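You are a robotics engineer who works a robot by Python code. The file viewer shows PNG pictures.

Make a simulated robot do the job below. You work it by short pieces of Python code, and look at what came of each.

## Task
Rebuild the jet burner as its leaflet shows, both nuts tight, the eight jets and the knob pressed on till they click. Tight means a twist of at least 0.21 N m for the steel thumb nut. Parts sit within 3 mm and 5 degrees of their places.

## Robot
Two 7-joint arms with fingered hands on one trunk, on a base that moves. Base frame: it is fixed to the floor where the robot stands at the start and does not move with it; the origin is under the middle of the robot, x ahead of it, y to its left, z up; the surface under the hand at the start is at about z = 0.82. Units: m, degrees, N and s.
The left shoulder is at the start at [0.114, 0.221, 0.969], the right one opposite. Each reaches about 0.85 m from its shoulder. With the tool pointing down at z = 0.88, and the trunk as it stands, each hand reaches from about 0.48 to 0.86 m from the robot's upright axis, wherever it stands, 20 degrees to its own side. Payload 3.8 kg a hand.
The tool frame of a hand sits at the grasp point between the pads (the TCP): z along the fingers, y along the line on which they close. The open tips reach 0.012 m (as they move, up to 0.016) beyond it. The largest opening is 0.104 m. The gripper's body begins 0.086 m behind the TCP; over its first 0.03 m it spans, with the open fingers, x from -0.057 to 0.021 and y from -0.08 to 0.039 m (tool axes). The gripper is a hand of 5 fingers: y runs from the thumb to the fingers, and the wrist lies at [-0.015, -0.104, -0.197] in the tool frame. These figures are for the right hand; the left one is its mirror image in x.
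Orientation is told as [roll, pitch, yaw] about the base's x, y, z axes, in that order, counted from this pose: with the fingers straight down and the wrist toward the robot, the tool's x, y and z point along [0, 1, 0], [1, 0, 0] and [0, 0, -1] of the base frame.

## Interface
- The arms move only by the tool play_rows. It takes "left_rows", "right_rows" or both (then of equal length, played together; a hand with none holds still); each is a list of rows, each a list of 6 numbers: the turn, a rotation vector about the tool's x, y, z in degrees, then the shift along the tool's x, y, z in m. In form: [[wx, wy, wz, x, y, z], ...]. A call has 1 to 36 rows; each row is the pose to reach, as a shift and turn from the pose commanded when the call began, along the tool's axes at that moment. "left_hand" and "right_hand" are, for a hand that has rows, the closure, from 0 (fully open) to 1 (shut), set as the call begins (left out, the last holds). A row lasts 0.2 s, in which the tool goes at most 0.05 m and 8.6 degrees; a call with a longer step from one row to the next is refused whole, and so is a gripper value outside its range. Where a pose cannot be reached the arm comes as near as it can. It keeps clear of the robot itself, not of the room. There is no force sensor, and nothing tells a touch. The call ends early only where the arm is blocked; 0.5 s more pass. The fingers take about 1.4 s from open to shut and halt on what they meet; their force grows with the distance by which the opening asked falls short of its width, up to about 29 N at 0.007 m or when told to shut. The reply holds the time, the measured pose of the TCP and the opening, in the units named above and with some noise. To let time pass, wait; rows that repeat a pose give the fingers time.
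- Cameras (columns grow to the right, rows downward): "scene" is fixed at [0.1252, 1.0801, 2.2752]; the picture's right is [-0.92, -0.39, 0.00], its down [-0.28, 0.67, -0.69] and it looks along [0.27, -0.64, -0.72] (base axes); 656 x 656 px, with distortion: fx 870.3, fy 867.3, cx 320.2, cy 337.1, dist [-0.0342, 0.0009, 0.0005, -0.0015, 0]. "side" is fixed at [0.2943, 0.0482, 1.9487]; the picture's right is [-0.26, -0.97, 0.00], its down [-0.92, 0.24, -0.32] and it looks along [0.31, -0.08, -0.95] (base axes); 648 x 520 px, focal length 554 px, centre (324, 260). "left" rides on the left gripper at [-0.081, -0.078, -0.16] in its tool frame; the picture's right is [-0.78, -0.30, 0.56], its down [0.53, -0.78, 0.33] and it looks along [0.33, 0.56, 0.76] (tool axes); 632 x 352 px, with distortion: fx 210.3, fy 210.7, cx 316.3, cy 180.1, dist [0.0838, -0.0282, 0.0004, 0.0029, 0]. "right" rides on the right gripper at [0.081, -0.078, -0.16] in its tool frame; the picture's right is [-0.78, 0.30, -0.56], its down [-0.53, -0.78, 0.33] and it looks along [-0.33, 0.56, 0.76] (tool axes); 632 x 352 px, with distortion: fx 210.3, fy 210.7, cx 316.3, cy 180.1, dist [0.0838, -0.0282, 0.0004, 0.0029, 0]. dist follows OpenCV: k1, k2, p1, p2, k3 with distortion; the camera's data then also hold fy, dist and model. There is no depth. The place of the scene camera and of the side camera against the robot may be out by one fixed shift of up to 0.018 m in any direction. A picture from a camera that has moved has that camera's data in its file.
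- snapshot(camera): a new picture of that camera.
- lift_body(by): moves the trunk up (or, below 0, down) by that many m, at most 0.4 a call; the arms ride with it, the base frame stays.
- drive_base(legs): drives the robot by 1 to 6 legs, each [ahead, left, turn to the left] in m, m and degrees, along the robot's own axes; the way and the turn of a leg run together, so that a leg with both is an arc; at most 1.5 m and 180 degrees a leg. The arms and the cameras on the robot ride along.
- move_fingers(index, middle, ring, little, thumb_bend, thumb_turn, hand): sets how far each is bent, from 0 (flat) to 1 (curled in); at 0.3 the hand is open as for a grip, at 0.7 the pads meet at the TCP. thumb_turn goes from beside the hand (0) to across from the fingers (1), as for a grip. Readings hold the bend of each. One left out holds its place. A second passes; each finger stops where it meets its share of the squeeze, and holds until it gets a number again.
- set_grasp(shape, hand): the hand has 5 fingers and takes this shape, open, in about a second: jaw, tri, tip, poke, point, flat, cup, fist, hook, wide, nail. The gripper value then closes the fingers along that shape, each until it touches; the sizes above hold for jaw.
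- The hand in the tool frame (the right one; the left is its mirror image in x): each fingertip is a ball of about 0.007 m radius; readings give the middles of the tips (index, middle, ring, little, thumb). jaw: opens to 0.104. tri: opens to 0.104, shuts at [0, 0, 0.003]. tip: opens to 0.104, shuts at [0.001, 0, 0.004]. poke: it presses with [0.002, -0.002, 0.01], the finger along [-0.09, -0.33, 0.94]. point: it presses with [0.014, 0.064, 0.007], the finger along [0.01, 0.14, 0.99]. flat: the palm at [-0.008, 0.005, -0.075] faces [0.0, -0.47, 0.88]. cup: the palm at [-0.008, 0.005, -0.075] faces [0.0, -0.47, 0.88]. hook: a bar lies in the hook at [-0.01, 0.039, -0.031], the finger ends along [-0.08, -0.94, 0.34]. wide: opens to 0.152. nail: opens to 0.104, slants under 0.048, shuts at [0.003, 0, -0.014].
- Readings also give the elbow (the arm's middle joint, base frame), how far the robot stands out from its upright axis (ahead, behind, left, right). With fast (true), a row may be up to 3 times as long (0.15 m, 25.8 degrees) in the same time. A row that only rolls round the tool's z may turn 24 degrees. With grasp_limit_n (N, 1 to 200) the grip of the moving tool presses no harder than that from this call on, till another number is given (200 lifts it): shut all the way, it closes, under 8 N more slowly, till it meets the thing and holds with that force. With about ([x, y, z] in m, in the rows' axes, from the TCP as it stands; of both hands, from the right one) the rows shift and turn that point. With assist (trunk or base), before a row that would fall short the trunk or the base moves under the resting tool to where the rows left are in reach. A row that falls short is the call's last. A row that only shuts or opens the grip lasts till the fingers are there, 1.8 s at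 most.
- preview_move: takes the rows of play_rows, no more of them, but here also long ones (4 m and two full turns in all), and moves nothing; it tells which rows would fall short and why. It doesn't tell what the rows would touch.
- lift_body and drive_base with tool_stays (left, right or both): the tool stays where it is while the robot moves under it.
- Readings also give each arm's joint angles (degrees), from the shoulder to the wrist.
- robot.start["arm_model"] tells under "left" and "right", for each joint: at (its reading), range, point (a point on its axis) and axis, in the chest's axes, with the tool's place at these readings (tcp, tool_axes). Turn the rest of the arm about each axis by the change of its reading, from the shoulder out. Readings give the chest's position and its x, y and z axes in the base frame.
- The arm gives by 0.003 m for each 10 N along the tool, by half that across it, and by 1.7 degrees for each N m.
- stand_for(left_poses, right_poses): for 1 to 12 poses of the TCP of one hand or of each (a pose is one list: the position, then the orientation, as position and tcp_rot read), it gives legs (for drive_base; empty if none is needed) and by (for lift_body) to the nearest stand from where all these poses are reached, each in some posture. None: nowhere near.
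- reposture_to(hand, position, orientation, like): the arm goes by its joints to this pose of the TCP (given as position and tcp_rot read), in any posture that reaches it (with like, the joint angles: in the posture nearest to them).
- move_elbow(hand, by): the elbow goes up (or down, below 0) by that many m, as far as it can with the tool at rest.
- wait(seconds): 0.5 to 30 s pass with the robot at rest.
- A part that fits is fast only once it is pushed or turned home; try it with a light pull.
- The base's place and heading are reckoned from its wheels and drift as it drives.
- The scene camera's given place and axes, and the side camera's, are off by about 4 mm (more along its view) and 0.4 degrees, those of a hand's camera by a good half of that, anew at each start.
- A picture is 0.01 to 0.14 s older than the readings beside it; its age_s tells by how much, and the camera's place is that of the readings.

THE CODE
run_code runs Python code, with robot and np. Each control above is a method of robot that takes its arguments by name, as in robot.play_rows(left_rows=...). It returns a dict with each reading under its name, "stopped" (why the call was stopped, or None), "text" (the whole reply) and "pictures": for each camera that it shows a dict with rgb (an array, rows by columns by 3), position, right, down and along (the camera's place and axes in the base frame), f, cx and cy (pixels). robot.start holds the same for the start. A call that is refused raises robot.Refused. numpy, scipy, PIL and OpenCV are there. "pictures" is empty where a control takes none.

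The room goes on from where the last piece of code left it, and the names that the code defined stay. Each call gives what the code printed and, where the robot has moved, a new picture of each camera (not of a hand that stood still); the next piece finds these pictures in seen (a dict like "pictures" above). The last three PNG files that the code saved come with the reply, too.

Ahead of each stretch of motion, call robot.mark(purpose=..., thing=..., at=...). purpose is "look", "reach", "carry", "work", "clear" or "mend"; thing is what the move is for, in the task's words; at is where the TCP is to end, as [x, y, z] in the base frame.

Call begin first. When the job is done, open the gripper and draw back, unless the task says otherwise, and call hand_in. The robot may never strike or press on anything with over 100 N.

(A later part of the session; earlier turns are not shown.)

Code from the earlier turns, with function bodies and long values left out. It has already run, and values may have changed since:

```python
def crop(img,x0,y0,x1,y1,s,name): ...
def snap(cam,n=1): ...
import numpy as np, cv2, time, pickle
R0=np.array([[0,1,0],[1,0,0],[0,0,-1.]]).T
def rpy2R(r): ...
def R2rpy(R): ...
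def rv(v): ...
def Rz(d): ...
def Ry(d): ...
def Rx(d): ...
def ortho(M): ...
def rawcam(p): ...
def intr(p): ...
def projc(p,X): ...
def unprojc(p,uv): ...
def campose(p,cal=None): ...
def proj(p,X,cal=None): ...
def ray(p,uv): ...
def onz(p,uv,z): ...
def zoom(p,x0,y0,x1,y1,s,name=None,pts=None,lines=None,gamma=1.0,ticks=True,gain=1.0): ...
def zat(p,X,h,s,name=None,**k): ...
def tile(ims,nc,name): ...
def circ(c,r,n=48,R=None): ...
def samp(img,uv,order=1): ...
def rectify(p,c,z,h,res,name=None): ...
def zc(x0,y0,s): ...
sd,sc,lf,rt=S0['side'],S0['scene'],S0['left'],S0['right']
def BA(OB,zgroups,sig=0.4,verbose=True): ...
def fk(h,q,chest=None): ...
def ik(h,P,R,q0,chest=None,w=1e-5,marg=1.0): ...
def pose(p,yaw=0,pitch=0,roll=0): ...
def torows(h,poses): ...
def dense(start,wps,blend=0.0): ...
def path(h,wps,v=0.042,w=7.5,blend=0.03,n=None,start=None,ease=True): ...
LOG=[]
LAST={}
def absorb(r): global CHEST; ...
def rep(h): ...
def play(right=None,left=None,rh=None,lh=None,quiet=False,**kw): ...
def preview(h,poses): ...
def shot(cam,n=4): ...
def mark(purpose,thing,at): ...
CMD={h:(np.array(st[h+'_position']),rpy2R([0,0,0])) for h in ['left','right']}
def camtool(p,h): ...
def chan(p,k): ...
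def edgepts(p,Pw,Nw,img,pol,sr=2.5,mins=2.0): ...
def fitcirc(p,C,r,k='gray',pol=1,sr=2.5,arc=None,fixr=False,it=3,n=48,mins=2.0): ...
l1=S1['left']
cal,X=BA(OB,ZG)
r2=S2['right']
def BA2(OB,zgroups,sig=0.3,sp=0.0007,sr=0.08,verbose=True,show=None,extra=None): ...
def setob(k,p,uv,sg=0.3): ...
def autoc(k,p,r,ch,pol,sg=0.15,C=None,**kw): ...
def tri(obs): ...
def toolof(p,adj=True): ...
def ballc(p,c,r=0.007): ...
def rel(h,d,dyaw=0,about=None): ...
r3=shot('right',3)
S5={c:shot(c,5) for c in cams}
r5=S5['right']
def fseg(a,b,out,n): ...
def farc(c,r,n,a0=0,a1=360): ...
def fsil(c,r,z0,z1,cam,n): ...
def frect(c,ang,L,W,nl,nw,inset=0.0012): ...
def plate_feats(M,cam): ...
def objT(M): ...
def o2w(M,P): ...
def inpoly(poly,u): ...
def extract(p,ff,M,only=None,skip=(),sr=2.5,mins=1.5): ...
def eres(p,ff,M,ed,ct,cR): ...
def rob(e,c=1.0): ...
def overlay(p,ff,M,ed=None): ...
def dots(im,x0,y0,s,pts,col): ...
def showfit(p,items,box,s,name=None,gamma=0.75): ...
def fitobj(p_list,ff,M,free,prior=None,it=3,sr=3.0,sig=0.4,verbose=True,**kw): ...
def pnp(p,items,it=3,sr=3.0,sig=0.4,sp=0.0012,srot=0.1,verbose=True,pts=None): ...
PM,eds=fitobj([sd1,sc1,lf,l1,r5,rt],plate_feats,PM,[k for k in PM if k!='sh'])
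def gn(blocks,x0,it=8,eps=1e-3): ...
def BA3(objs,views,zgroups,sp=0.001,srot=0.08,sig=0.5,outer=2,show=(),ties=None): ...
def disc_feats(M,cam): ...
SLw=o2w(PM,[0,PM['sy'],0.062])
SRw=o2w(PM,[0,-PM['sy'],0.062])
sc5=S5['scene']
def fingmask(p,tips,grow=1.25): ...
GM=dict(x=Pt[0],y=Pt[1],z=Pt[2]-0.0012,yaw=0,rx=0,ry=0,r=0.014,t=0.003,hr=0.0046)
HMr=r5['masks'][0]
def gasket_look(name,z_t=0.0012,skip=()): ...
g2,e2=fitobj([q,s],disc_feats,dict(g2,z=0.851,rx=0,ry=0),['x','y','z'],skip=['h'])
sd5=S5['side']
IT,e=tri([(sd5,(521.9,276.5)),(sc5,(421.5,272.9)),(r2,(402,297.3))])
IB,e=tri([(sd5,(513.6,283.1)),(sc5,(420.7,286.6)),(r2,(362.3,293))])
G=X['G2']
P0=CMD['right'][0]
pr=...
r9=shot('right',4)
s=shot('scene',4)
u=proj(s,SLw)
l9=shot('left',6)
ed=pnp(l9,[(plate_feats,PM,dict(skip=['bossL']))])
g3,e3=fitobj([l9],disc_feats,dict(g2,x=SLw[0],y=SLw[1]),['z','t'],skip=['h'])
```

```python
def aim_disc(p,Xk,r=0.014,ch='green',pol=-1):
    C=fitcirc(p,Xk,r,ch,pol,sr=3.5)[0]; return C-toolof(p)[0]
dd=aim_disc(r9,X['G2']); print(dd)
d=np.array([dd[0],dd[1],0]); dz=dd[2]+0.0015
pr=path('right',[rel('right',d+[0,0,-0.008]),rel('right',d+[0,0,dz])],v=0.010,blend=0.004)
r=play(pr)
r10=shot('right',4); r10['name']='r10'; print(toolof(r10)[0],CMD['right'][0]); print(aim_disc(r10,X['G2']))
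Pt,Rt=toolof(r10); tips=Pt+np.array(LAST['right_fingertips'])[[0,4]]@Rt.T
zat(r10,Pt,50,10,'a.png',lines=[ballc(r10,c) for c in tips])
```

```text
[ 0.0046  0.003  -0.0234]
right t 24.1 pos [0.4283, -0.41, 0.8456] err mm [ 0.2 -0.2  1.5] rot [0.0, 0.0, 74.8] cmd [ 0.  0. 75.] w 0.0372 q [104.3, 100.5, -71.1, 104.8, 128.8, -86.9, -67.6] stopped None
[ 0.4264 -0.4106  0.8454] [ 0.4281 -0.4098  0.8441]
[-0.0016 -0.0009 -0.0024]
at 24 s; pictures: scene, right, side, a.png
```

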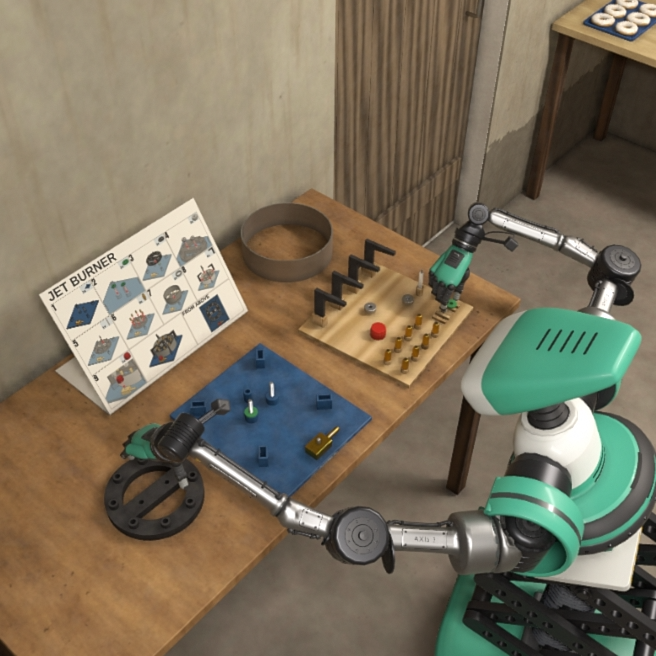

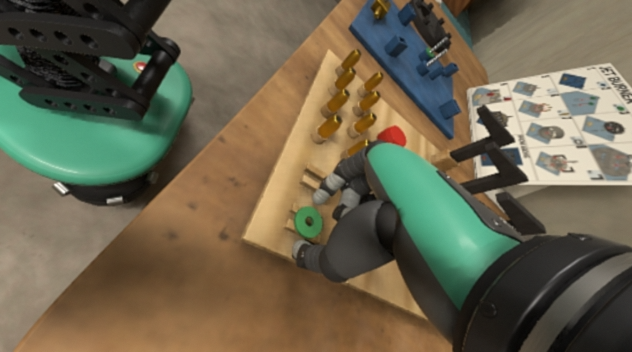

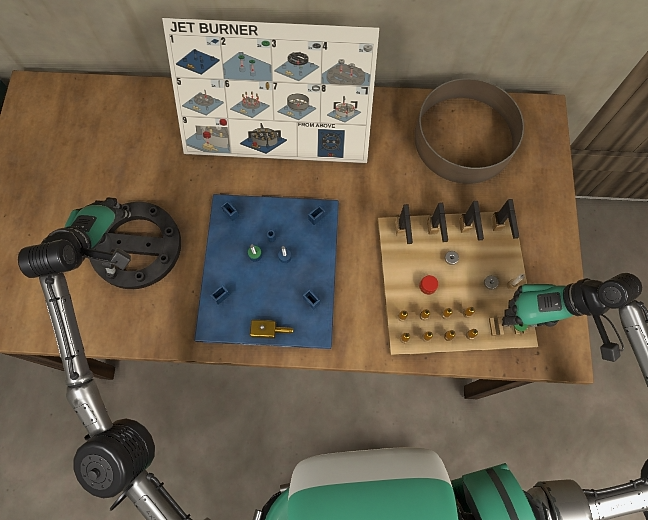

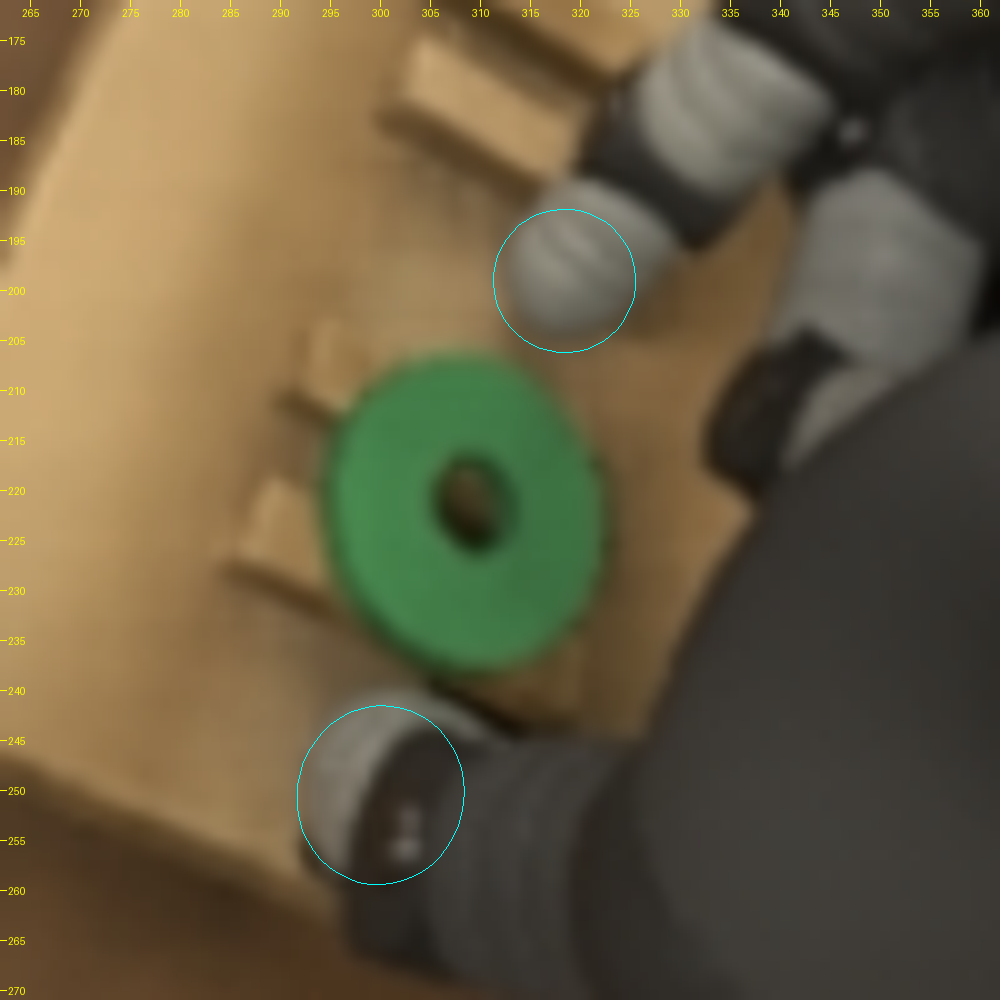

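```python
r=play([rel('right',[-0.002,-0.0008,-0.001])])
r=play([CMD['right']],rh=1.0,grasp_limit_n=8); print(LAST['right_fingertips'])
r11=shot('right',3); dd=aim_disc(r11,X['G2']); print(dd,toolof(r11)[1].T@dd)
zat(r11,toolof(r11)[0],50,8,'b.png')
if 0.022<LAST['right_width']<0.029:
    P0=CMD['right'][0]; off=Rz(10)@R0@np.array([-0.001,0,0]); T=SRw-off
    pr=path('right',[pose(P0+[0,0.003,0.08],75),pose([0.54,-0.2,0.95],45),pose([T[0],T[1],0.93],10),pose([T[0],T[1],0.9015],10)],blend=0.03)
    print(len(pr),preview('right',pr))
    mark('carry','gasket',[T[0],T[1],0.854])
    r=play(pr)
    r12,g,g2=gasket_look('r12',skip=['studtopR','bossL']); print(SRw)
```

```text
right t 24.8 pos [0.425, -0.4103, 0.8437] err mm [-1.1  0.3  0.6] rot [-0.1, 0.0, 74.8] cmd [ 0.  0. 75.] w 0.0372 q [104.2, 100.9, -71.2, 105.0, 128.9, -86.7, -67.9] stopped None
right t 25.7 pos [0.426, -0.4094, 0.8444] err mm [-0.1  1.2  1.3] rot [-0.1, -0.2, 74.8] cmd [ 0.  0. 75.] w 0.0208 q [104.2, 100.9, -71.2, 105.0, 129.1, -86.7, -67.9] stopped None
[[-0.0005, 0.0205, 0.0063], [-0.0089, -0.0043, -0.0477], [-0.0253, -0.0067, -0.0552], [-0.0371, -0.0096, -0.0618], [0.0002, -0.0195, 0.0032]]
[ 0.0008  0.0019 -0.0017] [-0.0003  0.002   0.0017]
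at 26 s; pictures: scene, right, side, b.png
```

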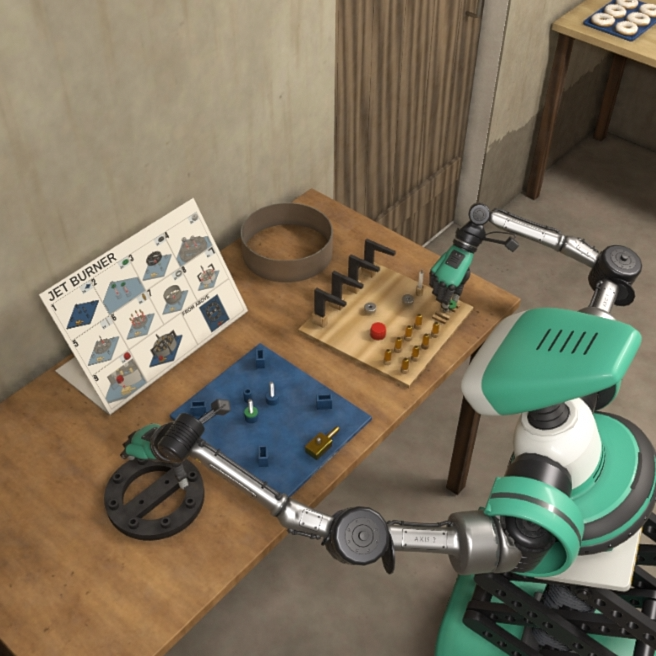

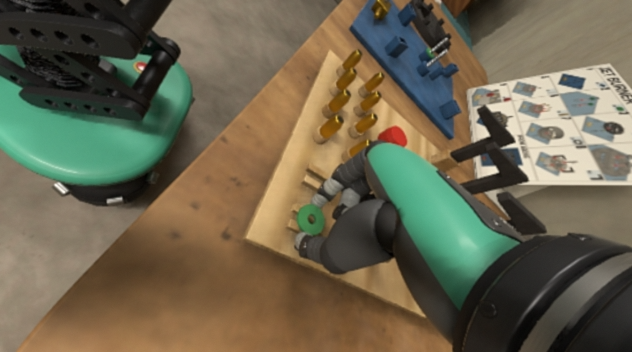

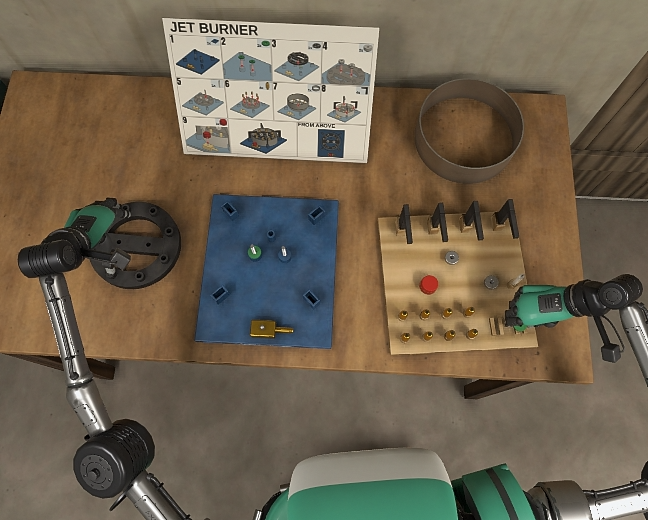

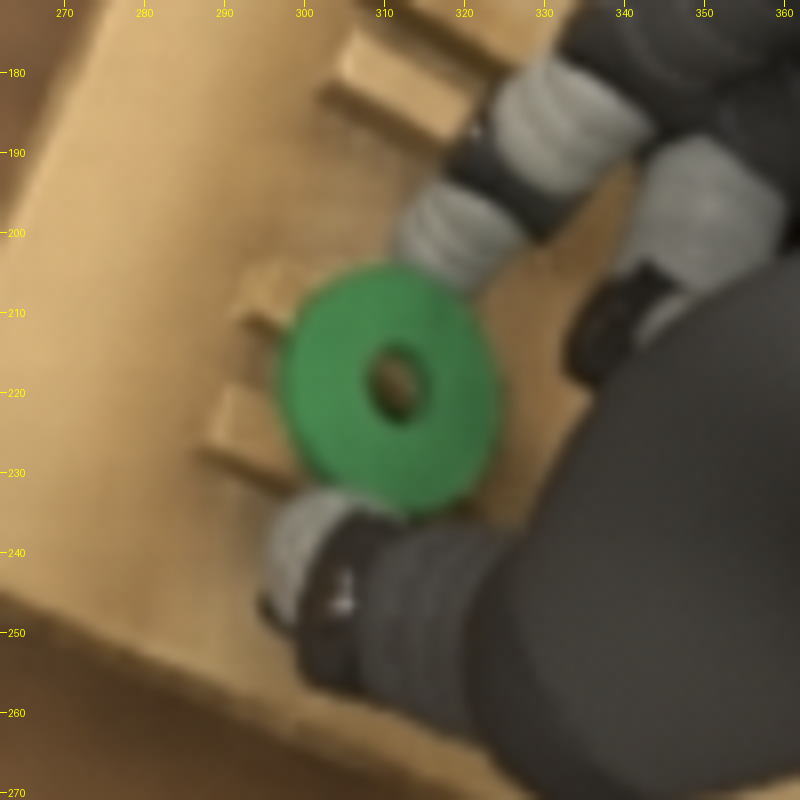

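```python
r=absorb(robot.wait(seconds=0.5)); rep('right'); print(LAST['right_fingertips'],LAST['right_bend'])
r11=shot('right',3); dd=aim_disc(r11,X['G2']); print(dd,toolof(r11)[1].T@dd)
Pt,Rt=toolof(r11); tips=Pt+np.array(LAST['right_fingertips'])[[0,4]]@Rt.T
q=dict(r11); q['masks']=fingmask(q,tips)+[np.array([[300,232],[330,236],[330,250],[300,250]])]
g,e=fitobj([q],disc_feats,dict(GM,x=Pt[0]+dd[0],y=Pt[1]+dd[1],z=0.843,hr=0.0044),['x','y','rx','ry'])
showfit(q,[(disc_feats,g,e[0])],(275,185,345,255),11,'b.png')
```

```text
right t 26.2 pos [0.4258, -0.4099, 0.8441] err mm [-0.3  0.7  1. ] rot [0.0, -0.2, 74.8] cmd [ 0.  0. 75.] w 0.0184 q [104.2, 100.9, -71.2, 105.0, 129.0, -86.7, -67.9] stopped None
[[-0.0002, 0.0183, 0.0044], [-0.008, -0.0045, -0.0502], [-0.0251, -0.0072, -0.0578], [-0.0357, -0.0077, -0.0646], [0.0, -0.018, 0.0029]] [0.61, 0.95, 0.97, 0.98, 0.63, 1.0]
[ 0.0005  0.001  -0.0014] [-0.0002  0.0011  0.0014]
{'x': (0.4242, 0.0001), 'y': (-0.4114, 0.0001), 'rx': (-0.2504, 1.7073), 'ry': (0.7489, 0.8479)} n 44 med 0.1
at 26 s; pictures: scene, side, b.png
```

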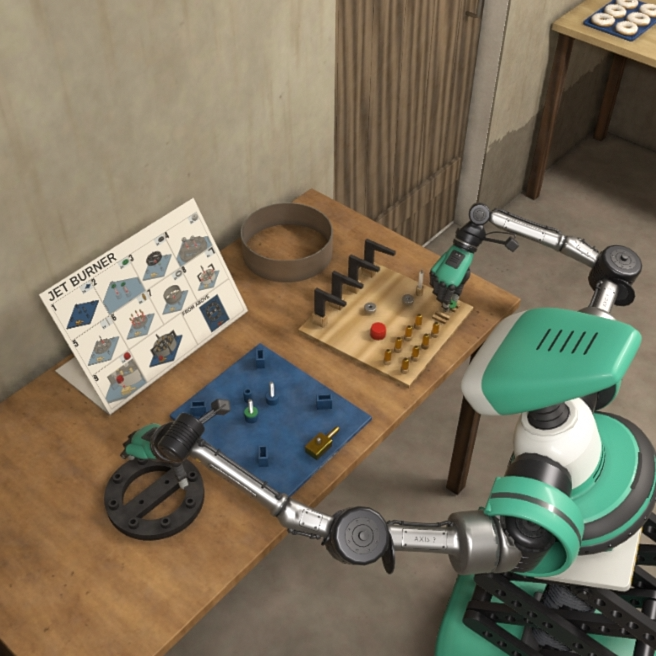

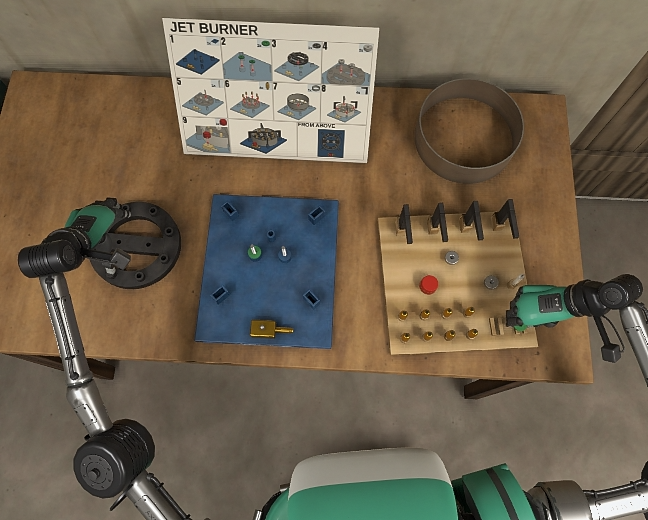

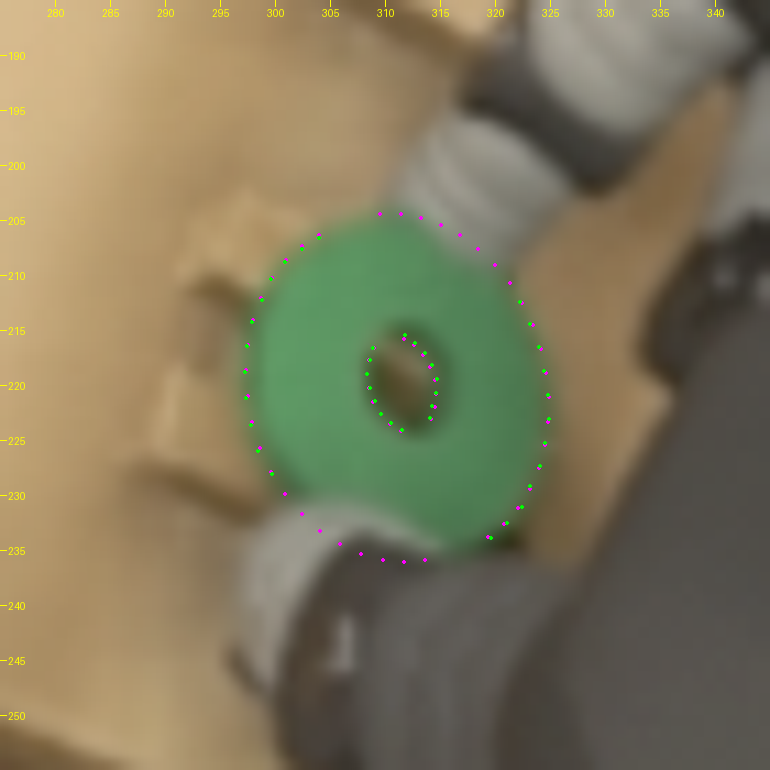

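```python
P0=CMD['right'][0]; off=Rz(10)@R0@np.array([-0.0003,0.001,0]); T=SRw-off
pr=path('right',[pose(P0+[-0.002,0.0,0.08],75),pose([0.54,-0.2,0.95],45),pose([T[0],T[1],0.93],10),pose([T[0],T[1],0.9015],10)],blend=0.03)
print(len(pr),preview('right',pr))
mark('carry','gasket',[T[0],T[1],0.854])
r=play(pr); print(LAST['right_fingertips'])
r12,g,g2=gasket_look('r12',skip=['studtopR','bossL']); print(SRw)
```

```text
17 every row is in reach
right fingertips at the last pose, as now bent (base frame): [[0.707, 0.02, 0.897], [0.687, 0.009, 0.951], [0.687, -0.009, 0.959], [0.688, -0.02, 0.966], [0.672, 0.014, 0.898]]
right t 30.1 pos [0.6892, 0.0154, 0.9021] err mm [-0.3 -1.4  0.6] rot [0.1, 0.1, 10.0] cmd [ 0.  0. 10.] w 0.0197 q [121.9, 16.2, -82.5, 73.5, 69.2, -77.6, 48.6] stopped None
[[-0.0002, 0.0183, 0.0044], [-0.007, -0.0022, -0.0589], [-0.0261, -0.0041, -0.0664], [-0.0368, -0.0047, -0.0709], [0.002, -0.0184, 0.0032]]
pnp right [0.32 0.31 0.41] [0.09 0.02 0.03] n 174 med 0.1
tool [0.6886 0.0154 0.9004] cmd [0.6895 0.0168 0.9015] d [-0.9 -1.4 -1.1]
{'x': (0.6892, 0.0002), 'y': (0.0163, 0.0001)} n 26 med 0.11
{'x': (0.689, 0.0004), 'y': (0.0164, 0.0003), 'z': (0.8996, 0.0007), 'rx': (-1.6475, 1.3631), 'ry': (3.0341, 1.7206)} n 68 med 0.12
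[0.6906 0.0167 0.8928]
at 30 s; pictures: scene, right, side, a.png
```

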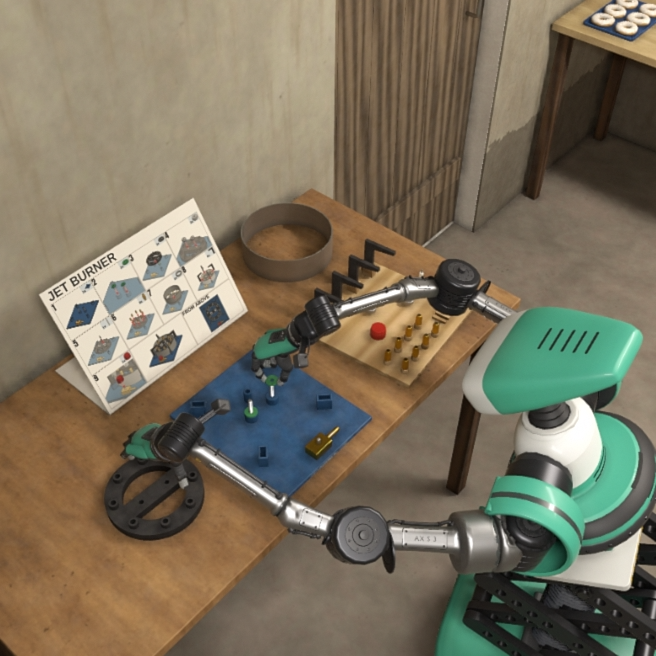

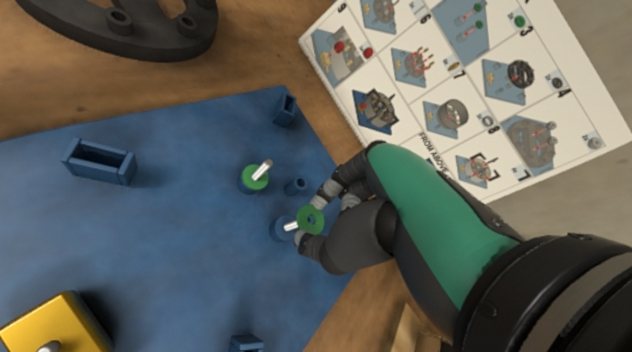

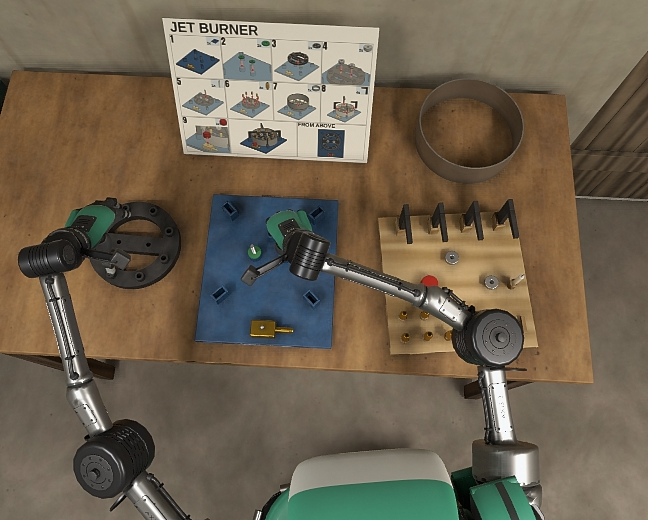

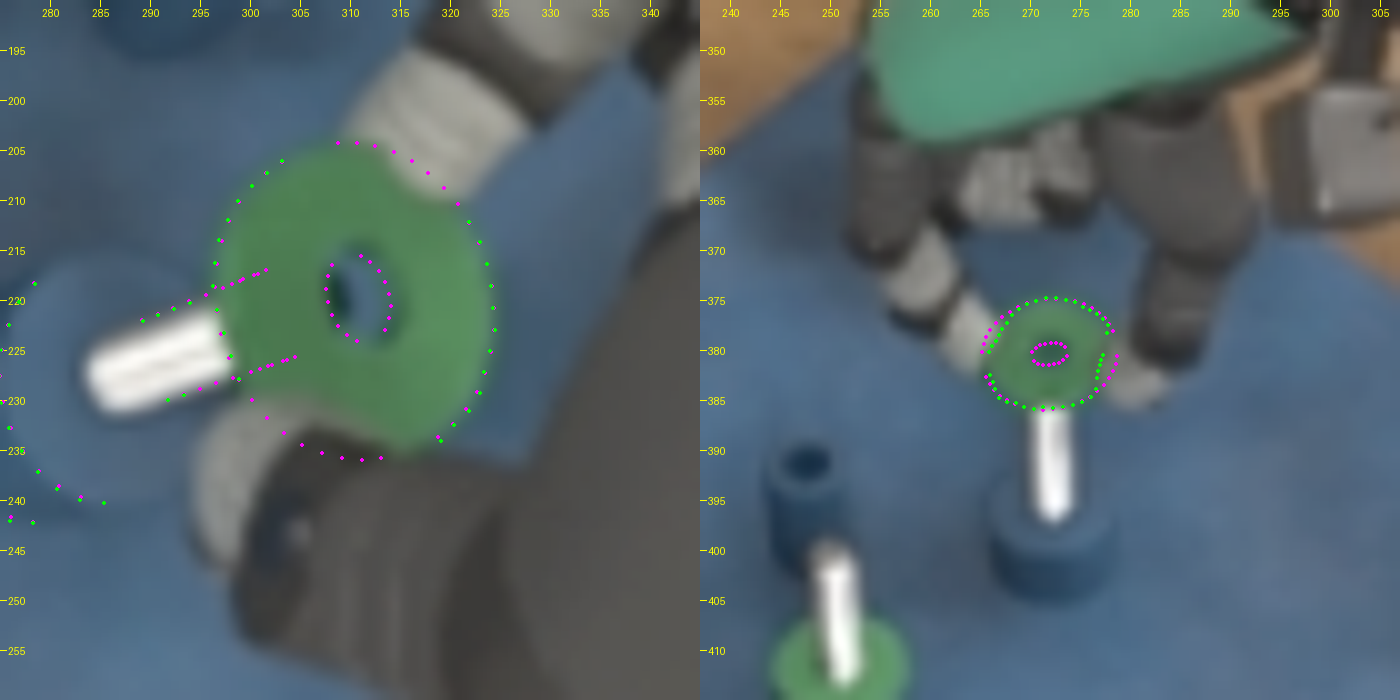

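```python
d=np.array([0.0010,0.0001,0])
pr=[rel('right',d+[0,0,z]) for z in (-0.001,-0.004,-0.008,-0.012,-0.016)]
r=play(pr)
r13,g,g2=gasket_look('r13',skip=['studtopR','studR','bossL']); print(SRw)
```

```text
right t 31.6 pos [0.6907, 0.0175, 0.8857] err mm [0.2 0.6 0.2] rot [0.1, 0.1, 10.0] cmd [ 0.  0. 10.] w 0.0186 q [120.4, 16.6, -83.0, 74.4, 67.9, -76.5, 49.4] stopped None
pnp right [0.73 1.44 0.55] [ 0.17 -0.03  0.04] n 162 med 0.11
tool [0.6897 0.0161 0.8846] cmd [0.6905 0.0169 0.8855] d [-0.9 -0.8 -0.9]
{'x': (0.6903, 0.0002), 'y': (0.0165, 0.0001)} n 26 med 0.18
{'x': (0.6898, 0.0004), 'y': (0.0169, 0.0003), 'z': (0.8843, 0.0007), 'rx': (-3.2773, 1.7862), 'ry': (3.6837, 1.6258)} n 67 med 0.15
[0.6906 0.0167 0.8928]
at 32 s; pictures: scene, right, side, a.png
```

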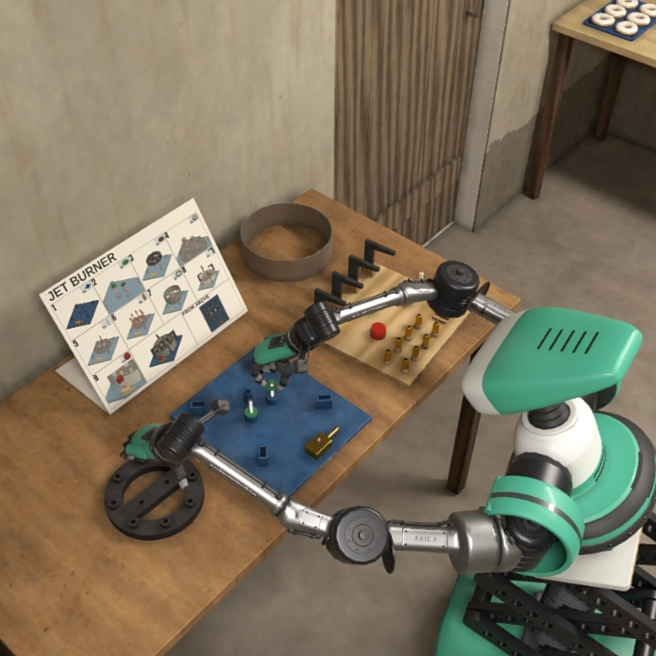

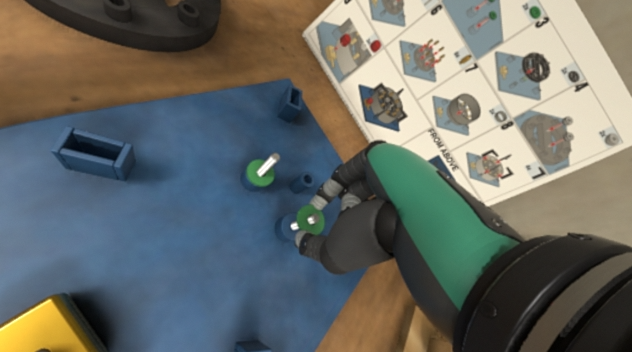

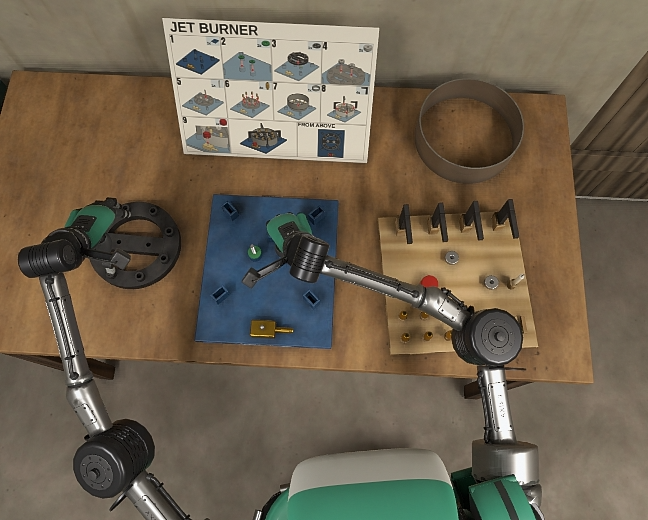

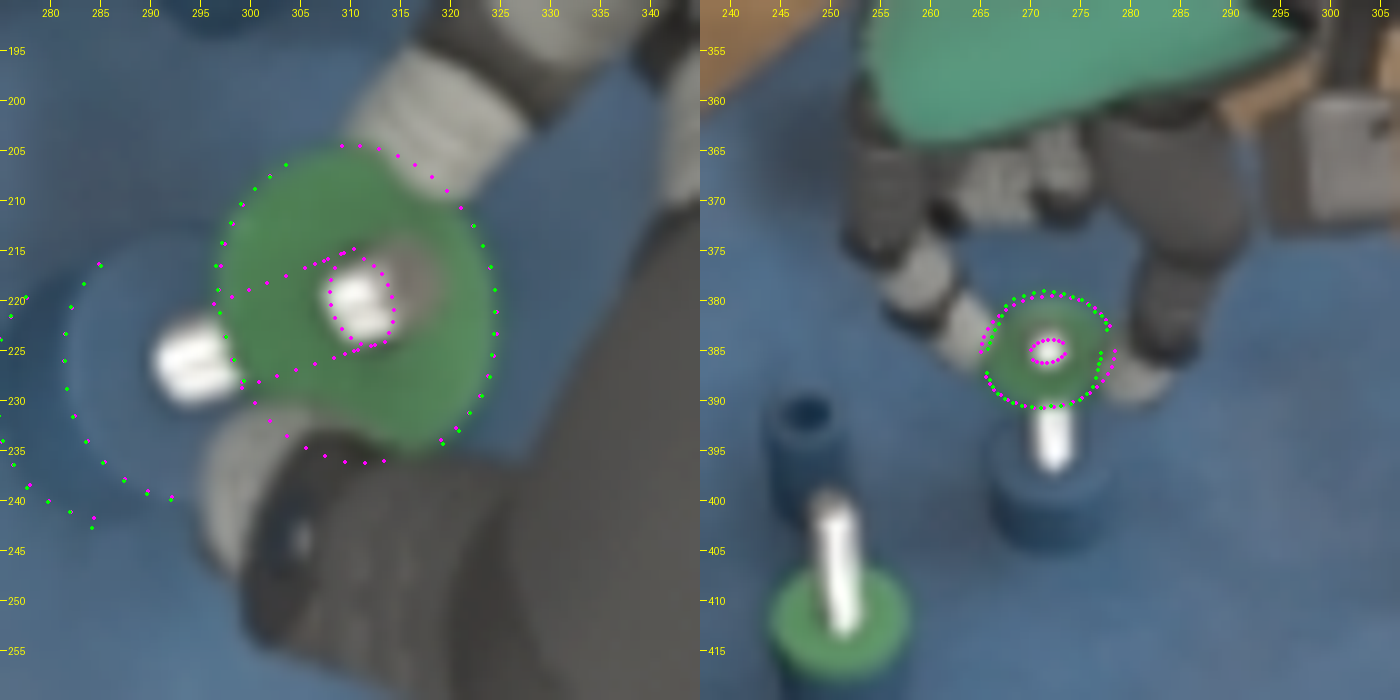

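```python
d=np.array([0.0003,0.0,0])
r=play([rel('right',d+[0,0,z]) for z in (-0.005,-0.013,-0.021,-0.027,-0.029)])
mark('clear','gasket',CMD['right'][0]+[0,0,0.06])
r=play([CMD['right']],rh=0.64)
r14=shot('right',4); r14['name']='r14'; r14['masks']=[HMr]; pnp(r14,[(plate_feats,PM,dict(skip=['boss','stud']))])
lib8=r'''
def ring_feats(M,cam):
    F={}; a=np.degrees(np.arctan2(cam[1],cam[0])); D=np.hypot(cam[0],cam[1]); b=np.degrees(np.arccos(min(M['ro']/max(D,1e-6),1.)))
    F['ofar']=(*farc([0,0,0],M['ro'],40,a+b+5,a+360-b-5),'satabs',1)
    if b>10: F['onear']=(*farc([0,0,-M['t']],M['ro'],24,a-b+5,a+b-5),'satabs',1); F['otop']=(*farc([0,0,0],M['ro'],24,a-b+5,a+b-5),'gray',-1)
    for s,n_ in((1,'L'),(-1,'R')): F['hole'+n_]=(*farc([0,s*M['sy'],0],M['hr'],16),'gray',1)
    for i in range(8):
        q=np.radians(22.5+45*i); F['sock%d'%i]=(*farc([M['jr']*np.cos(q),M['jr']*np.sin(q),M['jh']],M['jhr'],16),'gray',1)
    for s in(1,-1):
        vis=s*cam[0]>M['bw']
        F['bar%d'%s]=(*fseg([s*M['bw'],-0.045,0],[s*M['bw'],0.045,0],[s,0,0],14),'gray' if vis else 'satabs',-1 if vis else 1)
    return F
_chan=chan
def chan(p,k):
    if k=='satabs': return np.abs(_chan(p,'sat')-p.get('sat0',8))
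    return _chan(p,k)
'''
exec(lib8); open('lib8.py','w').write(lib8)
c=(X['RH1']+X['RH2'])/2
RM=dict(x=c[0],y=c[1],z=0.840,yaw=-20.3,ro=0.095,t=0.017,sy=0.032,hr=0.0048,jr=0.076,jh=0.008,jhr=0.005,bw=0.017)
sd['masks']=[np.array([[210,240],[345,290],[345,400],[80,500],[80,420],[210,330]])]
RM,eds=fitobj([sd,sc,l1,r5,r12],ring_feats,RM,[k for k in RM],sr=3.5)
showfit(l1,[(ring_feats,RM,eds[2])],(285,140,440,305),7,'a.png',gamma=0.6)
showfit(r5,[(ring_feats,RM,eds[3])],(45,0,270,130),6,'b.png',gamma=0.6)
zoom(r14,220,140,380,290,6,'c.png')
```

```text
right t 32.7 pos [0.6905, 0.0167, 0.857] err mm [-0.3 -0.2  0.5] rot [0.1, 0.1, 10.0] cmd [ 0.  0. 10.] w 0.0186 q [117.8, 17.2, -84.0, 76.0, 65.6, -74.6, 51.1] stopped None
right t 34.4 pos [0.6903, 0.0166, 0.8565] err mm [-0.5 -0.3  0. ] rot [0.2, 0.1, 10.0] cmd [ 0.  0. 10.] w 0.0365 q [117.7, 17.3, -84.0, 76.1, 65.5, -74.6, 51.1] stopped None
pnp right [0.54 0.7  0.54] [ 0.1  -0.09  0.06] n 91 med 0.1
{'x': (0.8018, 0.0001), 'y': (0.3237, 0.0), 'z': (0.8384, 0.0001), 'yaw': (-20.2839, 0.0342), 'ro': (0.0958, 0.0001), 't': (0.0169, 0.0002), 'sy': (0.0321, 0.0001), 'hr': (0.0044, 0.0001), 'jr': (0.0801, 0.0001), 'jh': (0.0133, 0.0001), 'jhr': (0.0051, 0.0), 'bw': (0.0179, 0.0001)} n 1029 med 0.19
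at 34 s; pictures: scene, right, side, a.png, b.png, c.png
```

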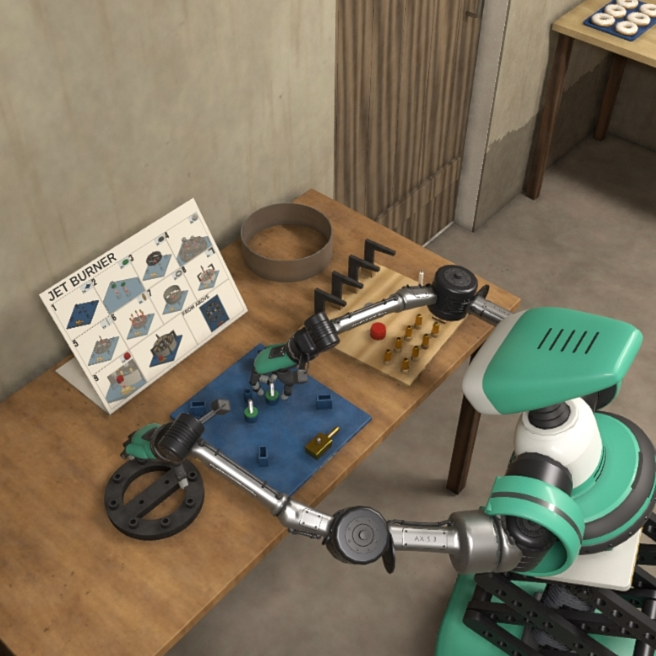

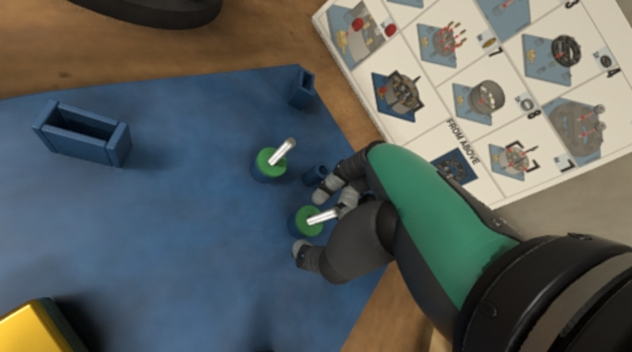

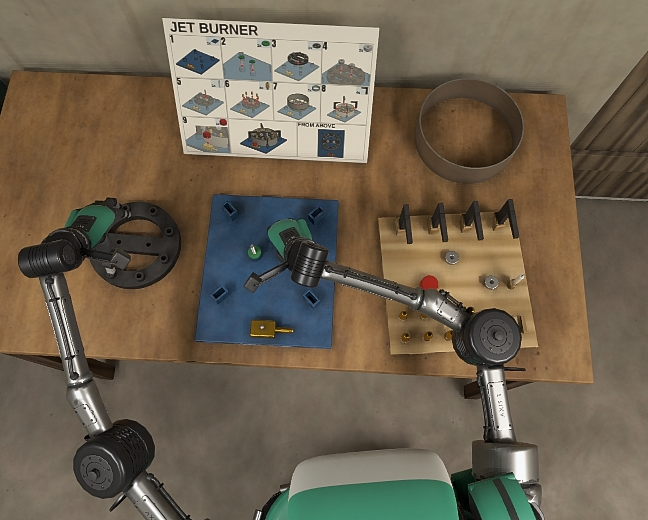

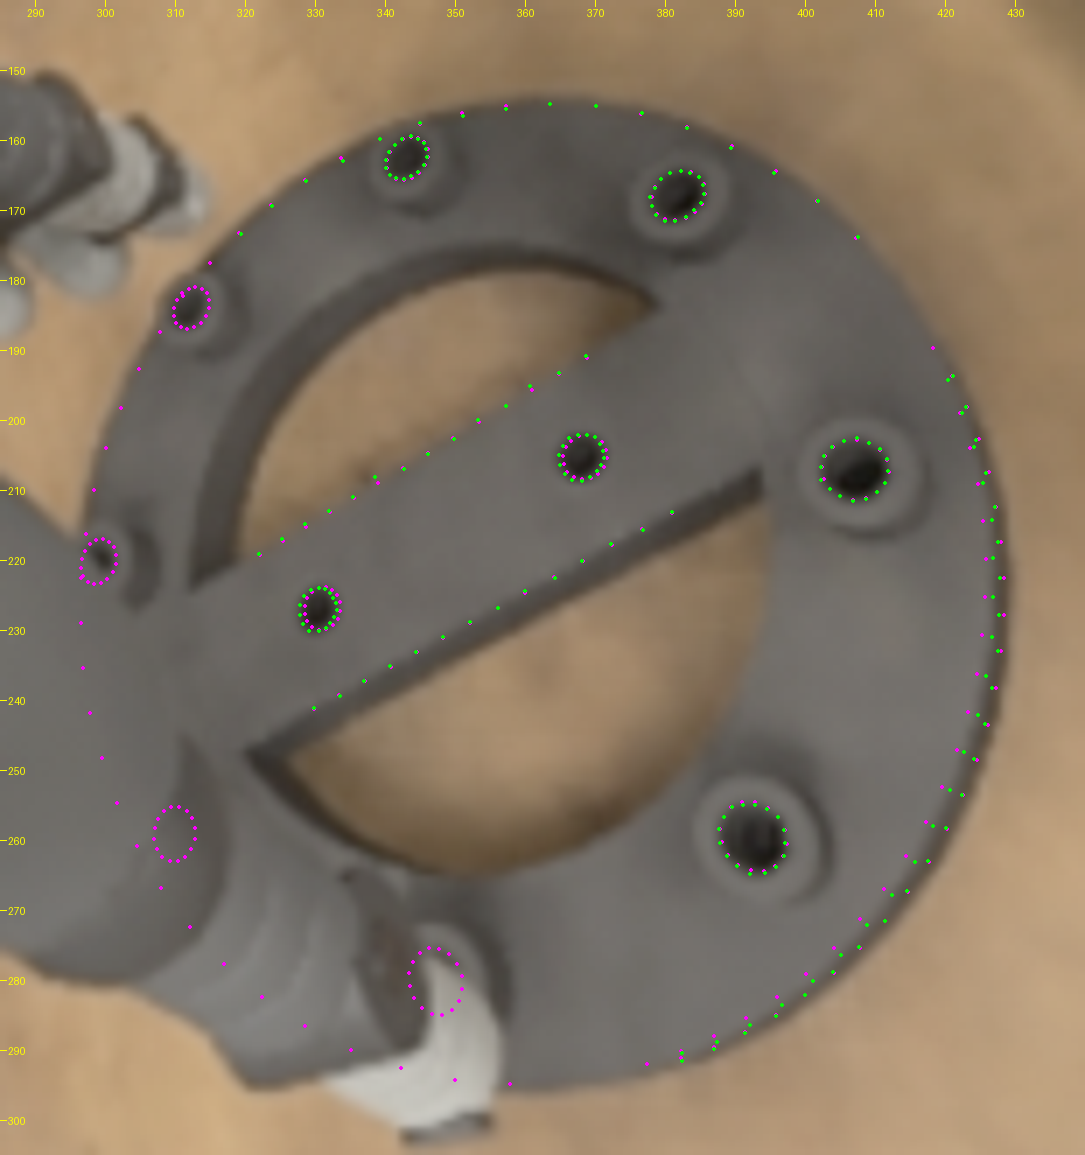

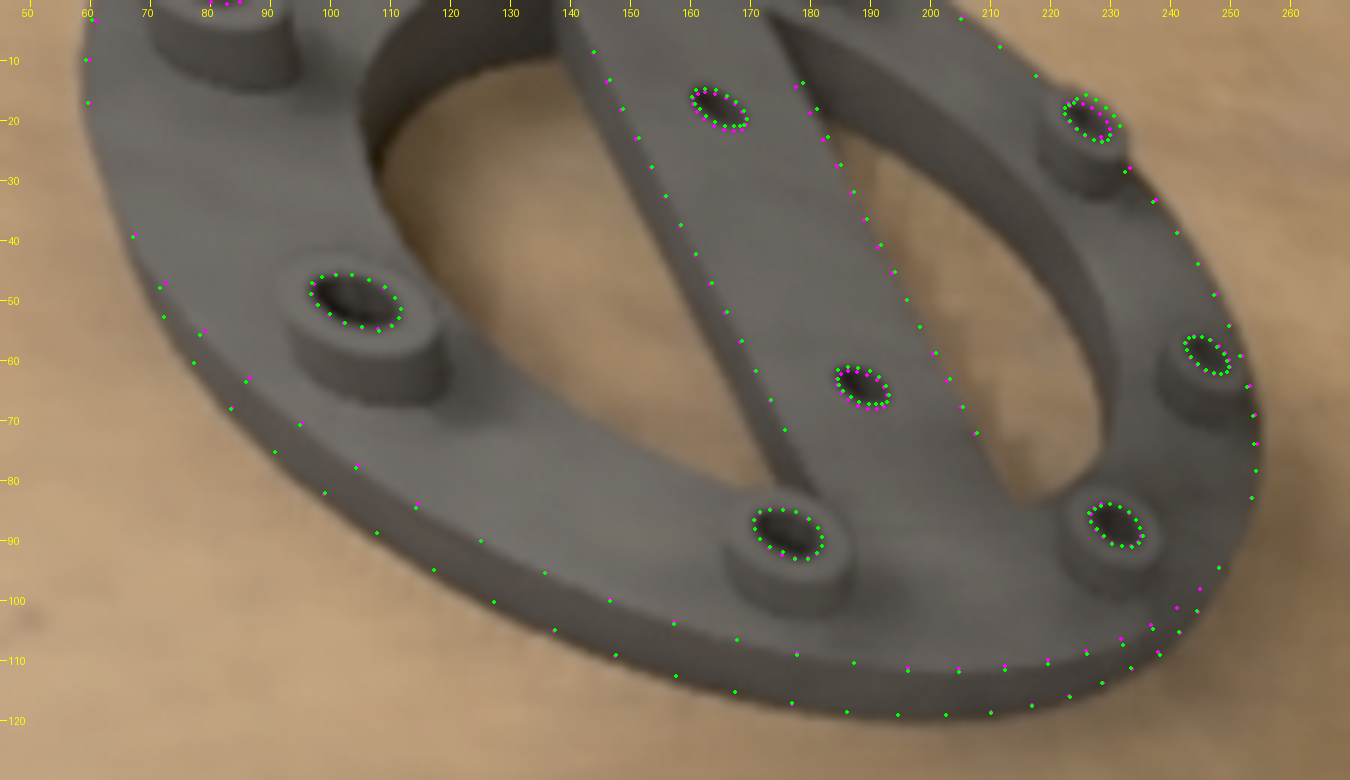

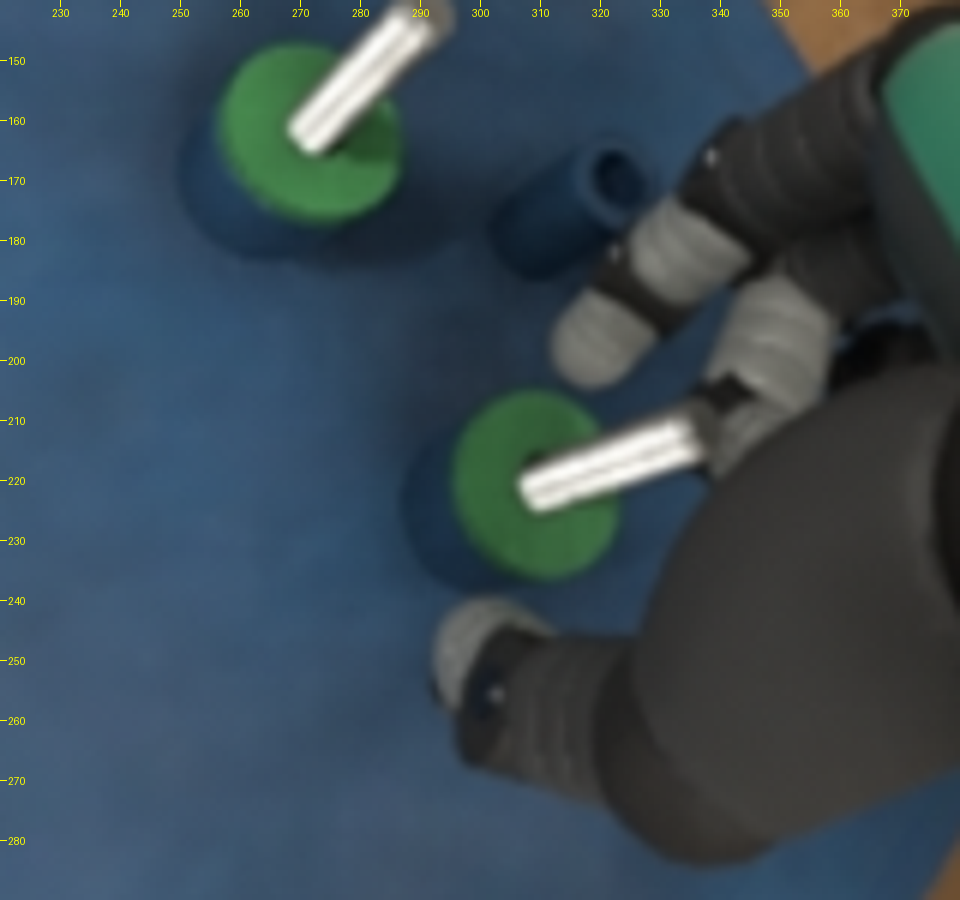

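```python
Rc=np.array([RM['x'],RM['y'],RM['z']]); yawR=RM['yaw']
mark('reach','burner ring',[Rc[0],Rc[1],0.8355])
r=absorb(robot.set_grasp(shape='tri',hand='left'))
P0=CMD['right'][0]
pr=path('right',[pose(P0+[0,0,0.085],10),pose([0.60,-0.155,0.96],45)],blend=0.03)
pl=path('left',[pose([Rc[0]-0.006,Rc[1],0.89],yawR),pose([Rc[0],Rc[1]-0.001,0.862],yawR)],n=len(pr))
print(preview('left',pl)); print(preview('right',pr))
r=play(pr,pl,lh=0.48); print(LAST['left_fingertips'])
l15=shot('left',4); l15['name']='l15'
l15['masks']=[np.array([[0,130],[290,135],[335,165],[338,215],[345,230],[350,275],[320,290],[0,352]])]
ed=pnp(l15,[(ring_feats,RM,{}),(plate_feats,PM,dict(skip=['boss','stud']))])
Pt,Rt=toolof(l15); print(Pt,R2rpy(Rt),CMD['left'][0],Rc)
tips=Pt+np.array(LAST['left_fingertips'])[[0,1,4]]@Rt.T
im=showfit(l15,[(ring_feats,RM,ed[0])],(220,110,440,330),6,'a.png',gamma=0.6)
zoom(l15,270,170,370,280,9,'b.png',lines=[ballc(l15,c) for c in tips],gamma=0.7)
```

```text
every row is in reach
left fingertips at the last pose, as now bent (base frame): [[0.854, 0.296, 0.859], [0.861, 0.312, 0.858], [0.804, 0.35, 0.914], [0.806, 0.361, 0.919], [0.747, 0.344, 0.86]]
every row is in reach
right fingertips at the last pose, as now bent (base frame): [[0.618, -0.136, 0.956], [0.605, -0.162, 1.005], [0.613, -0.177, 1.015], [0.62, -0.186, 1.022], [0.582, -0.173, 0.957]]
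right t 37.6 pos [0.602, -0.1557, 0.9591] err mm [ 2.  -0.7 -0.9] rot [0.2, 0.0, 45.0] cmd [ 0.  0. 45.] w 0.0366 q [118.3, 51.0, -67.7, 94.9, 96.5, -79.9, 1.5] stopped None
left t 37.6 pos [0.8021, 0.324, 0.8621] err mm [0.3 1.3 0.1] rot [0.1, -0.1, -20.5] cmd [  0.    0.  -20.3] w 0.053 q [115.0, 24.2, -62.8, 21.0, 80.3, -69.3, -27.1] stopped None
[[-0.0091, 0.0344, 0.0039], [0.0092, 0.0343, 0.0031], [0.0251, -0.0065, -0.0556], [0.0361, -0.008, -0.0624], [0.0002, -0.0333, 0.0024]]
pnp left [-1.03  0.11 -0.39] [-0.11 -0.05  0.14] n 62 med 0.16
[0.8019 0.3241 0.8615] [  0.0075  -0.2641 -20.3977] [0.8018 0.3227 0.862 ] [0.8018 0.3237 0.8384]
at 38 s; pictures: scene, right, left, side, a.png, b.png
```

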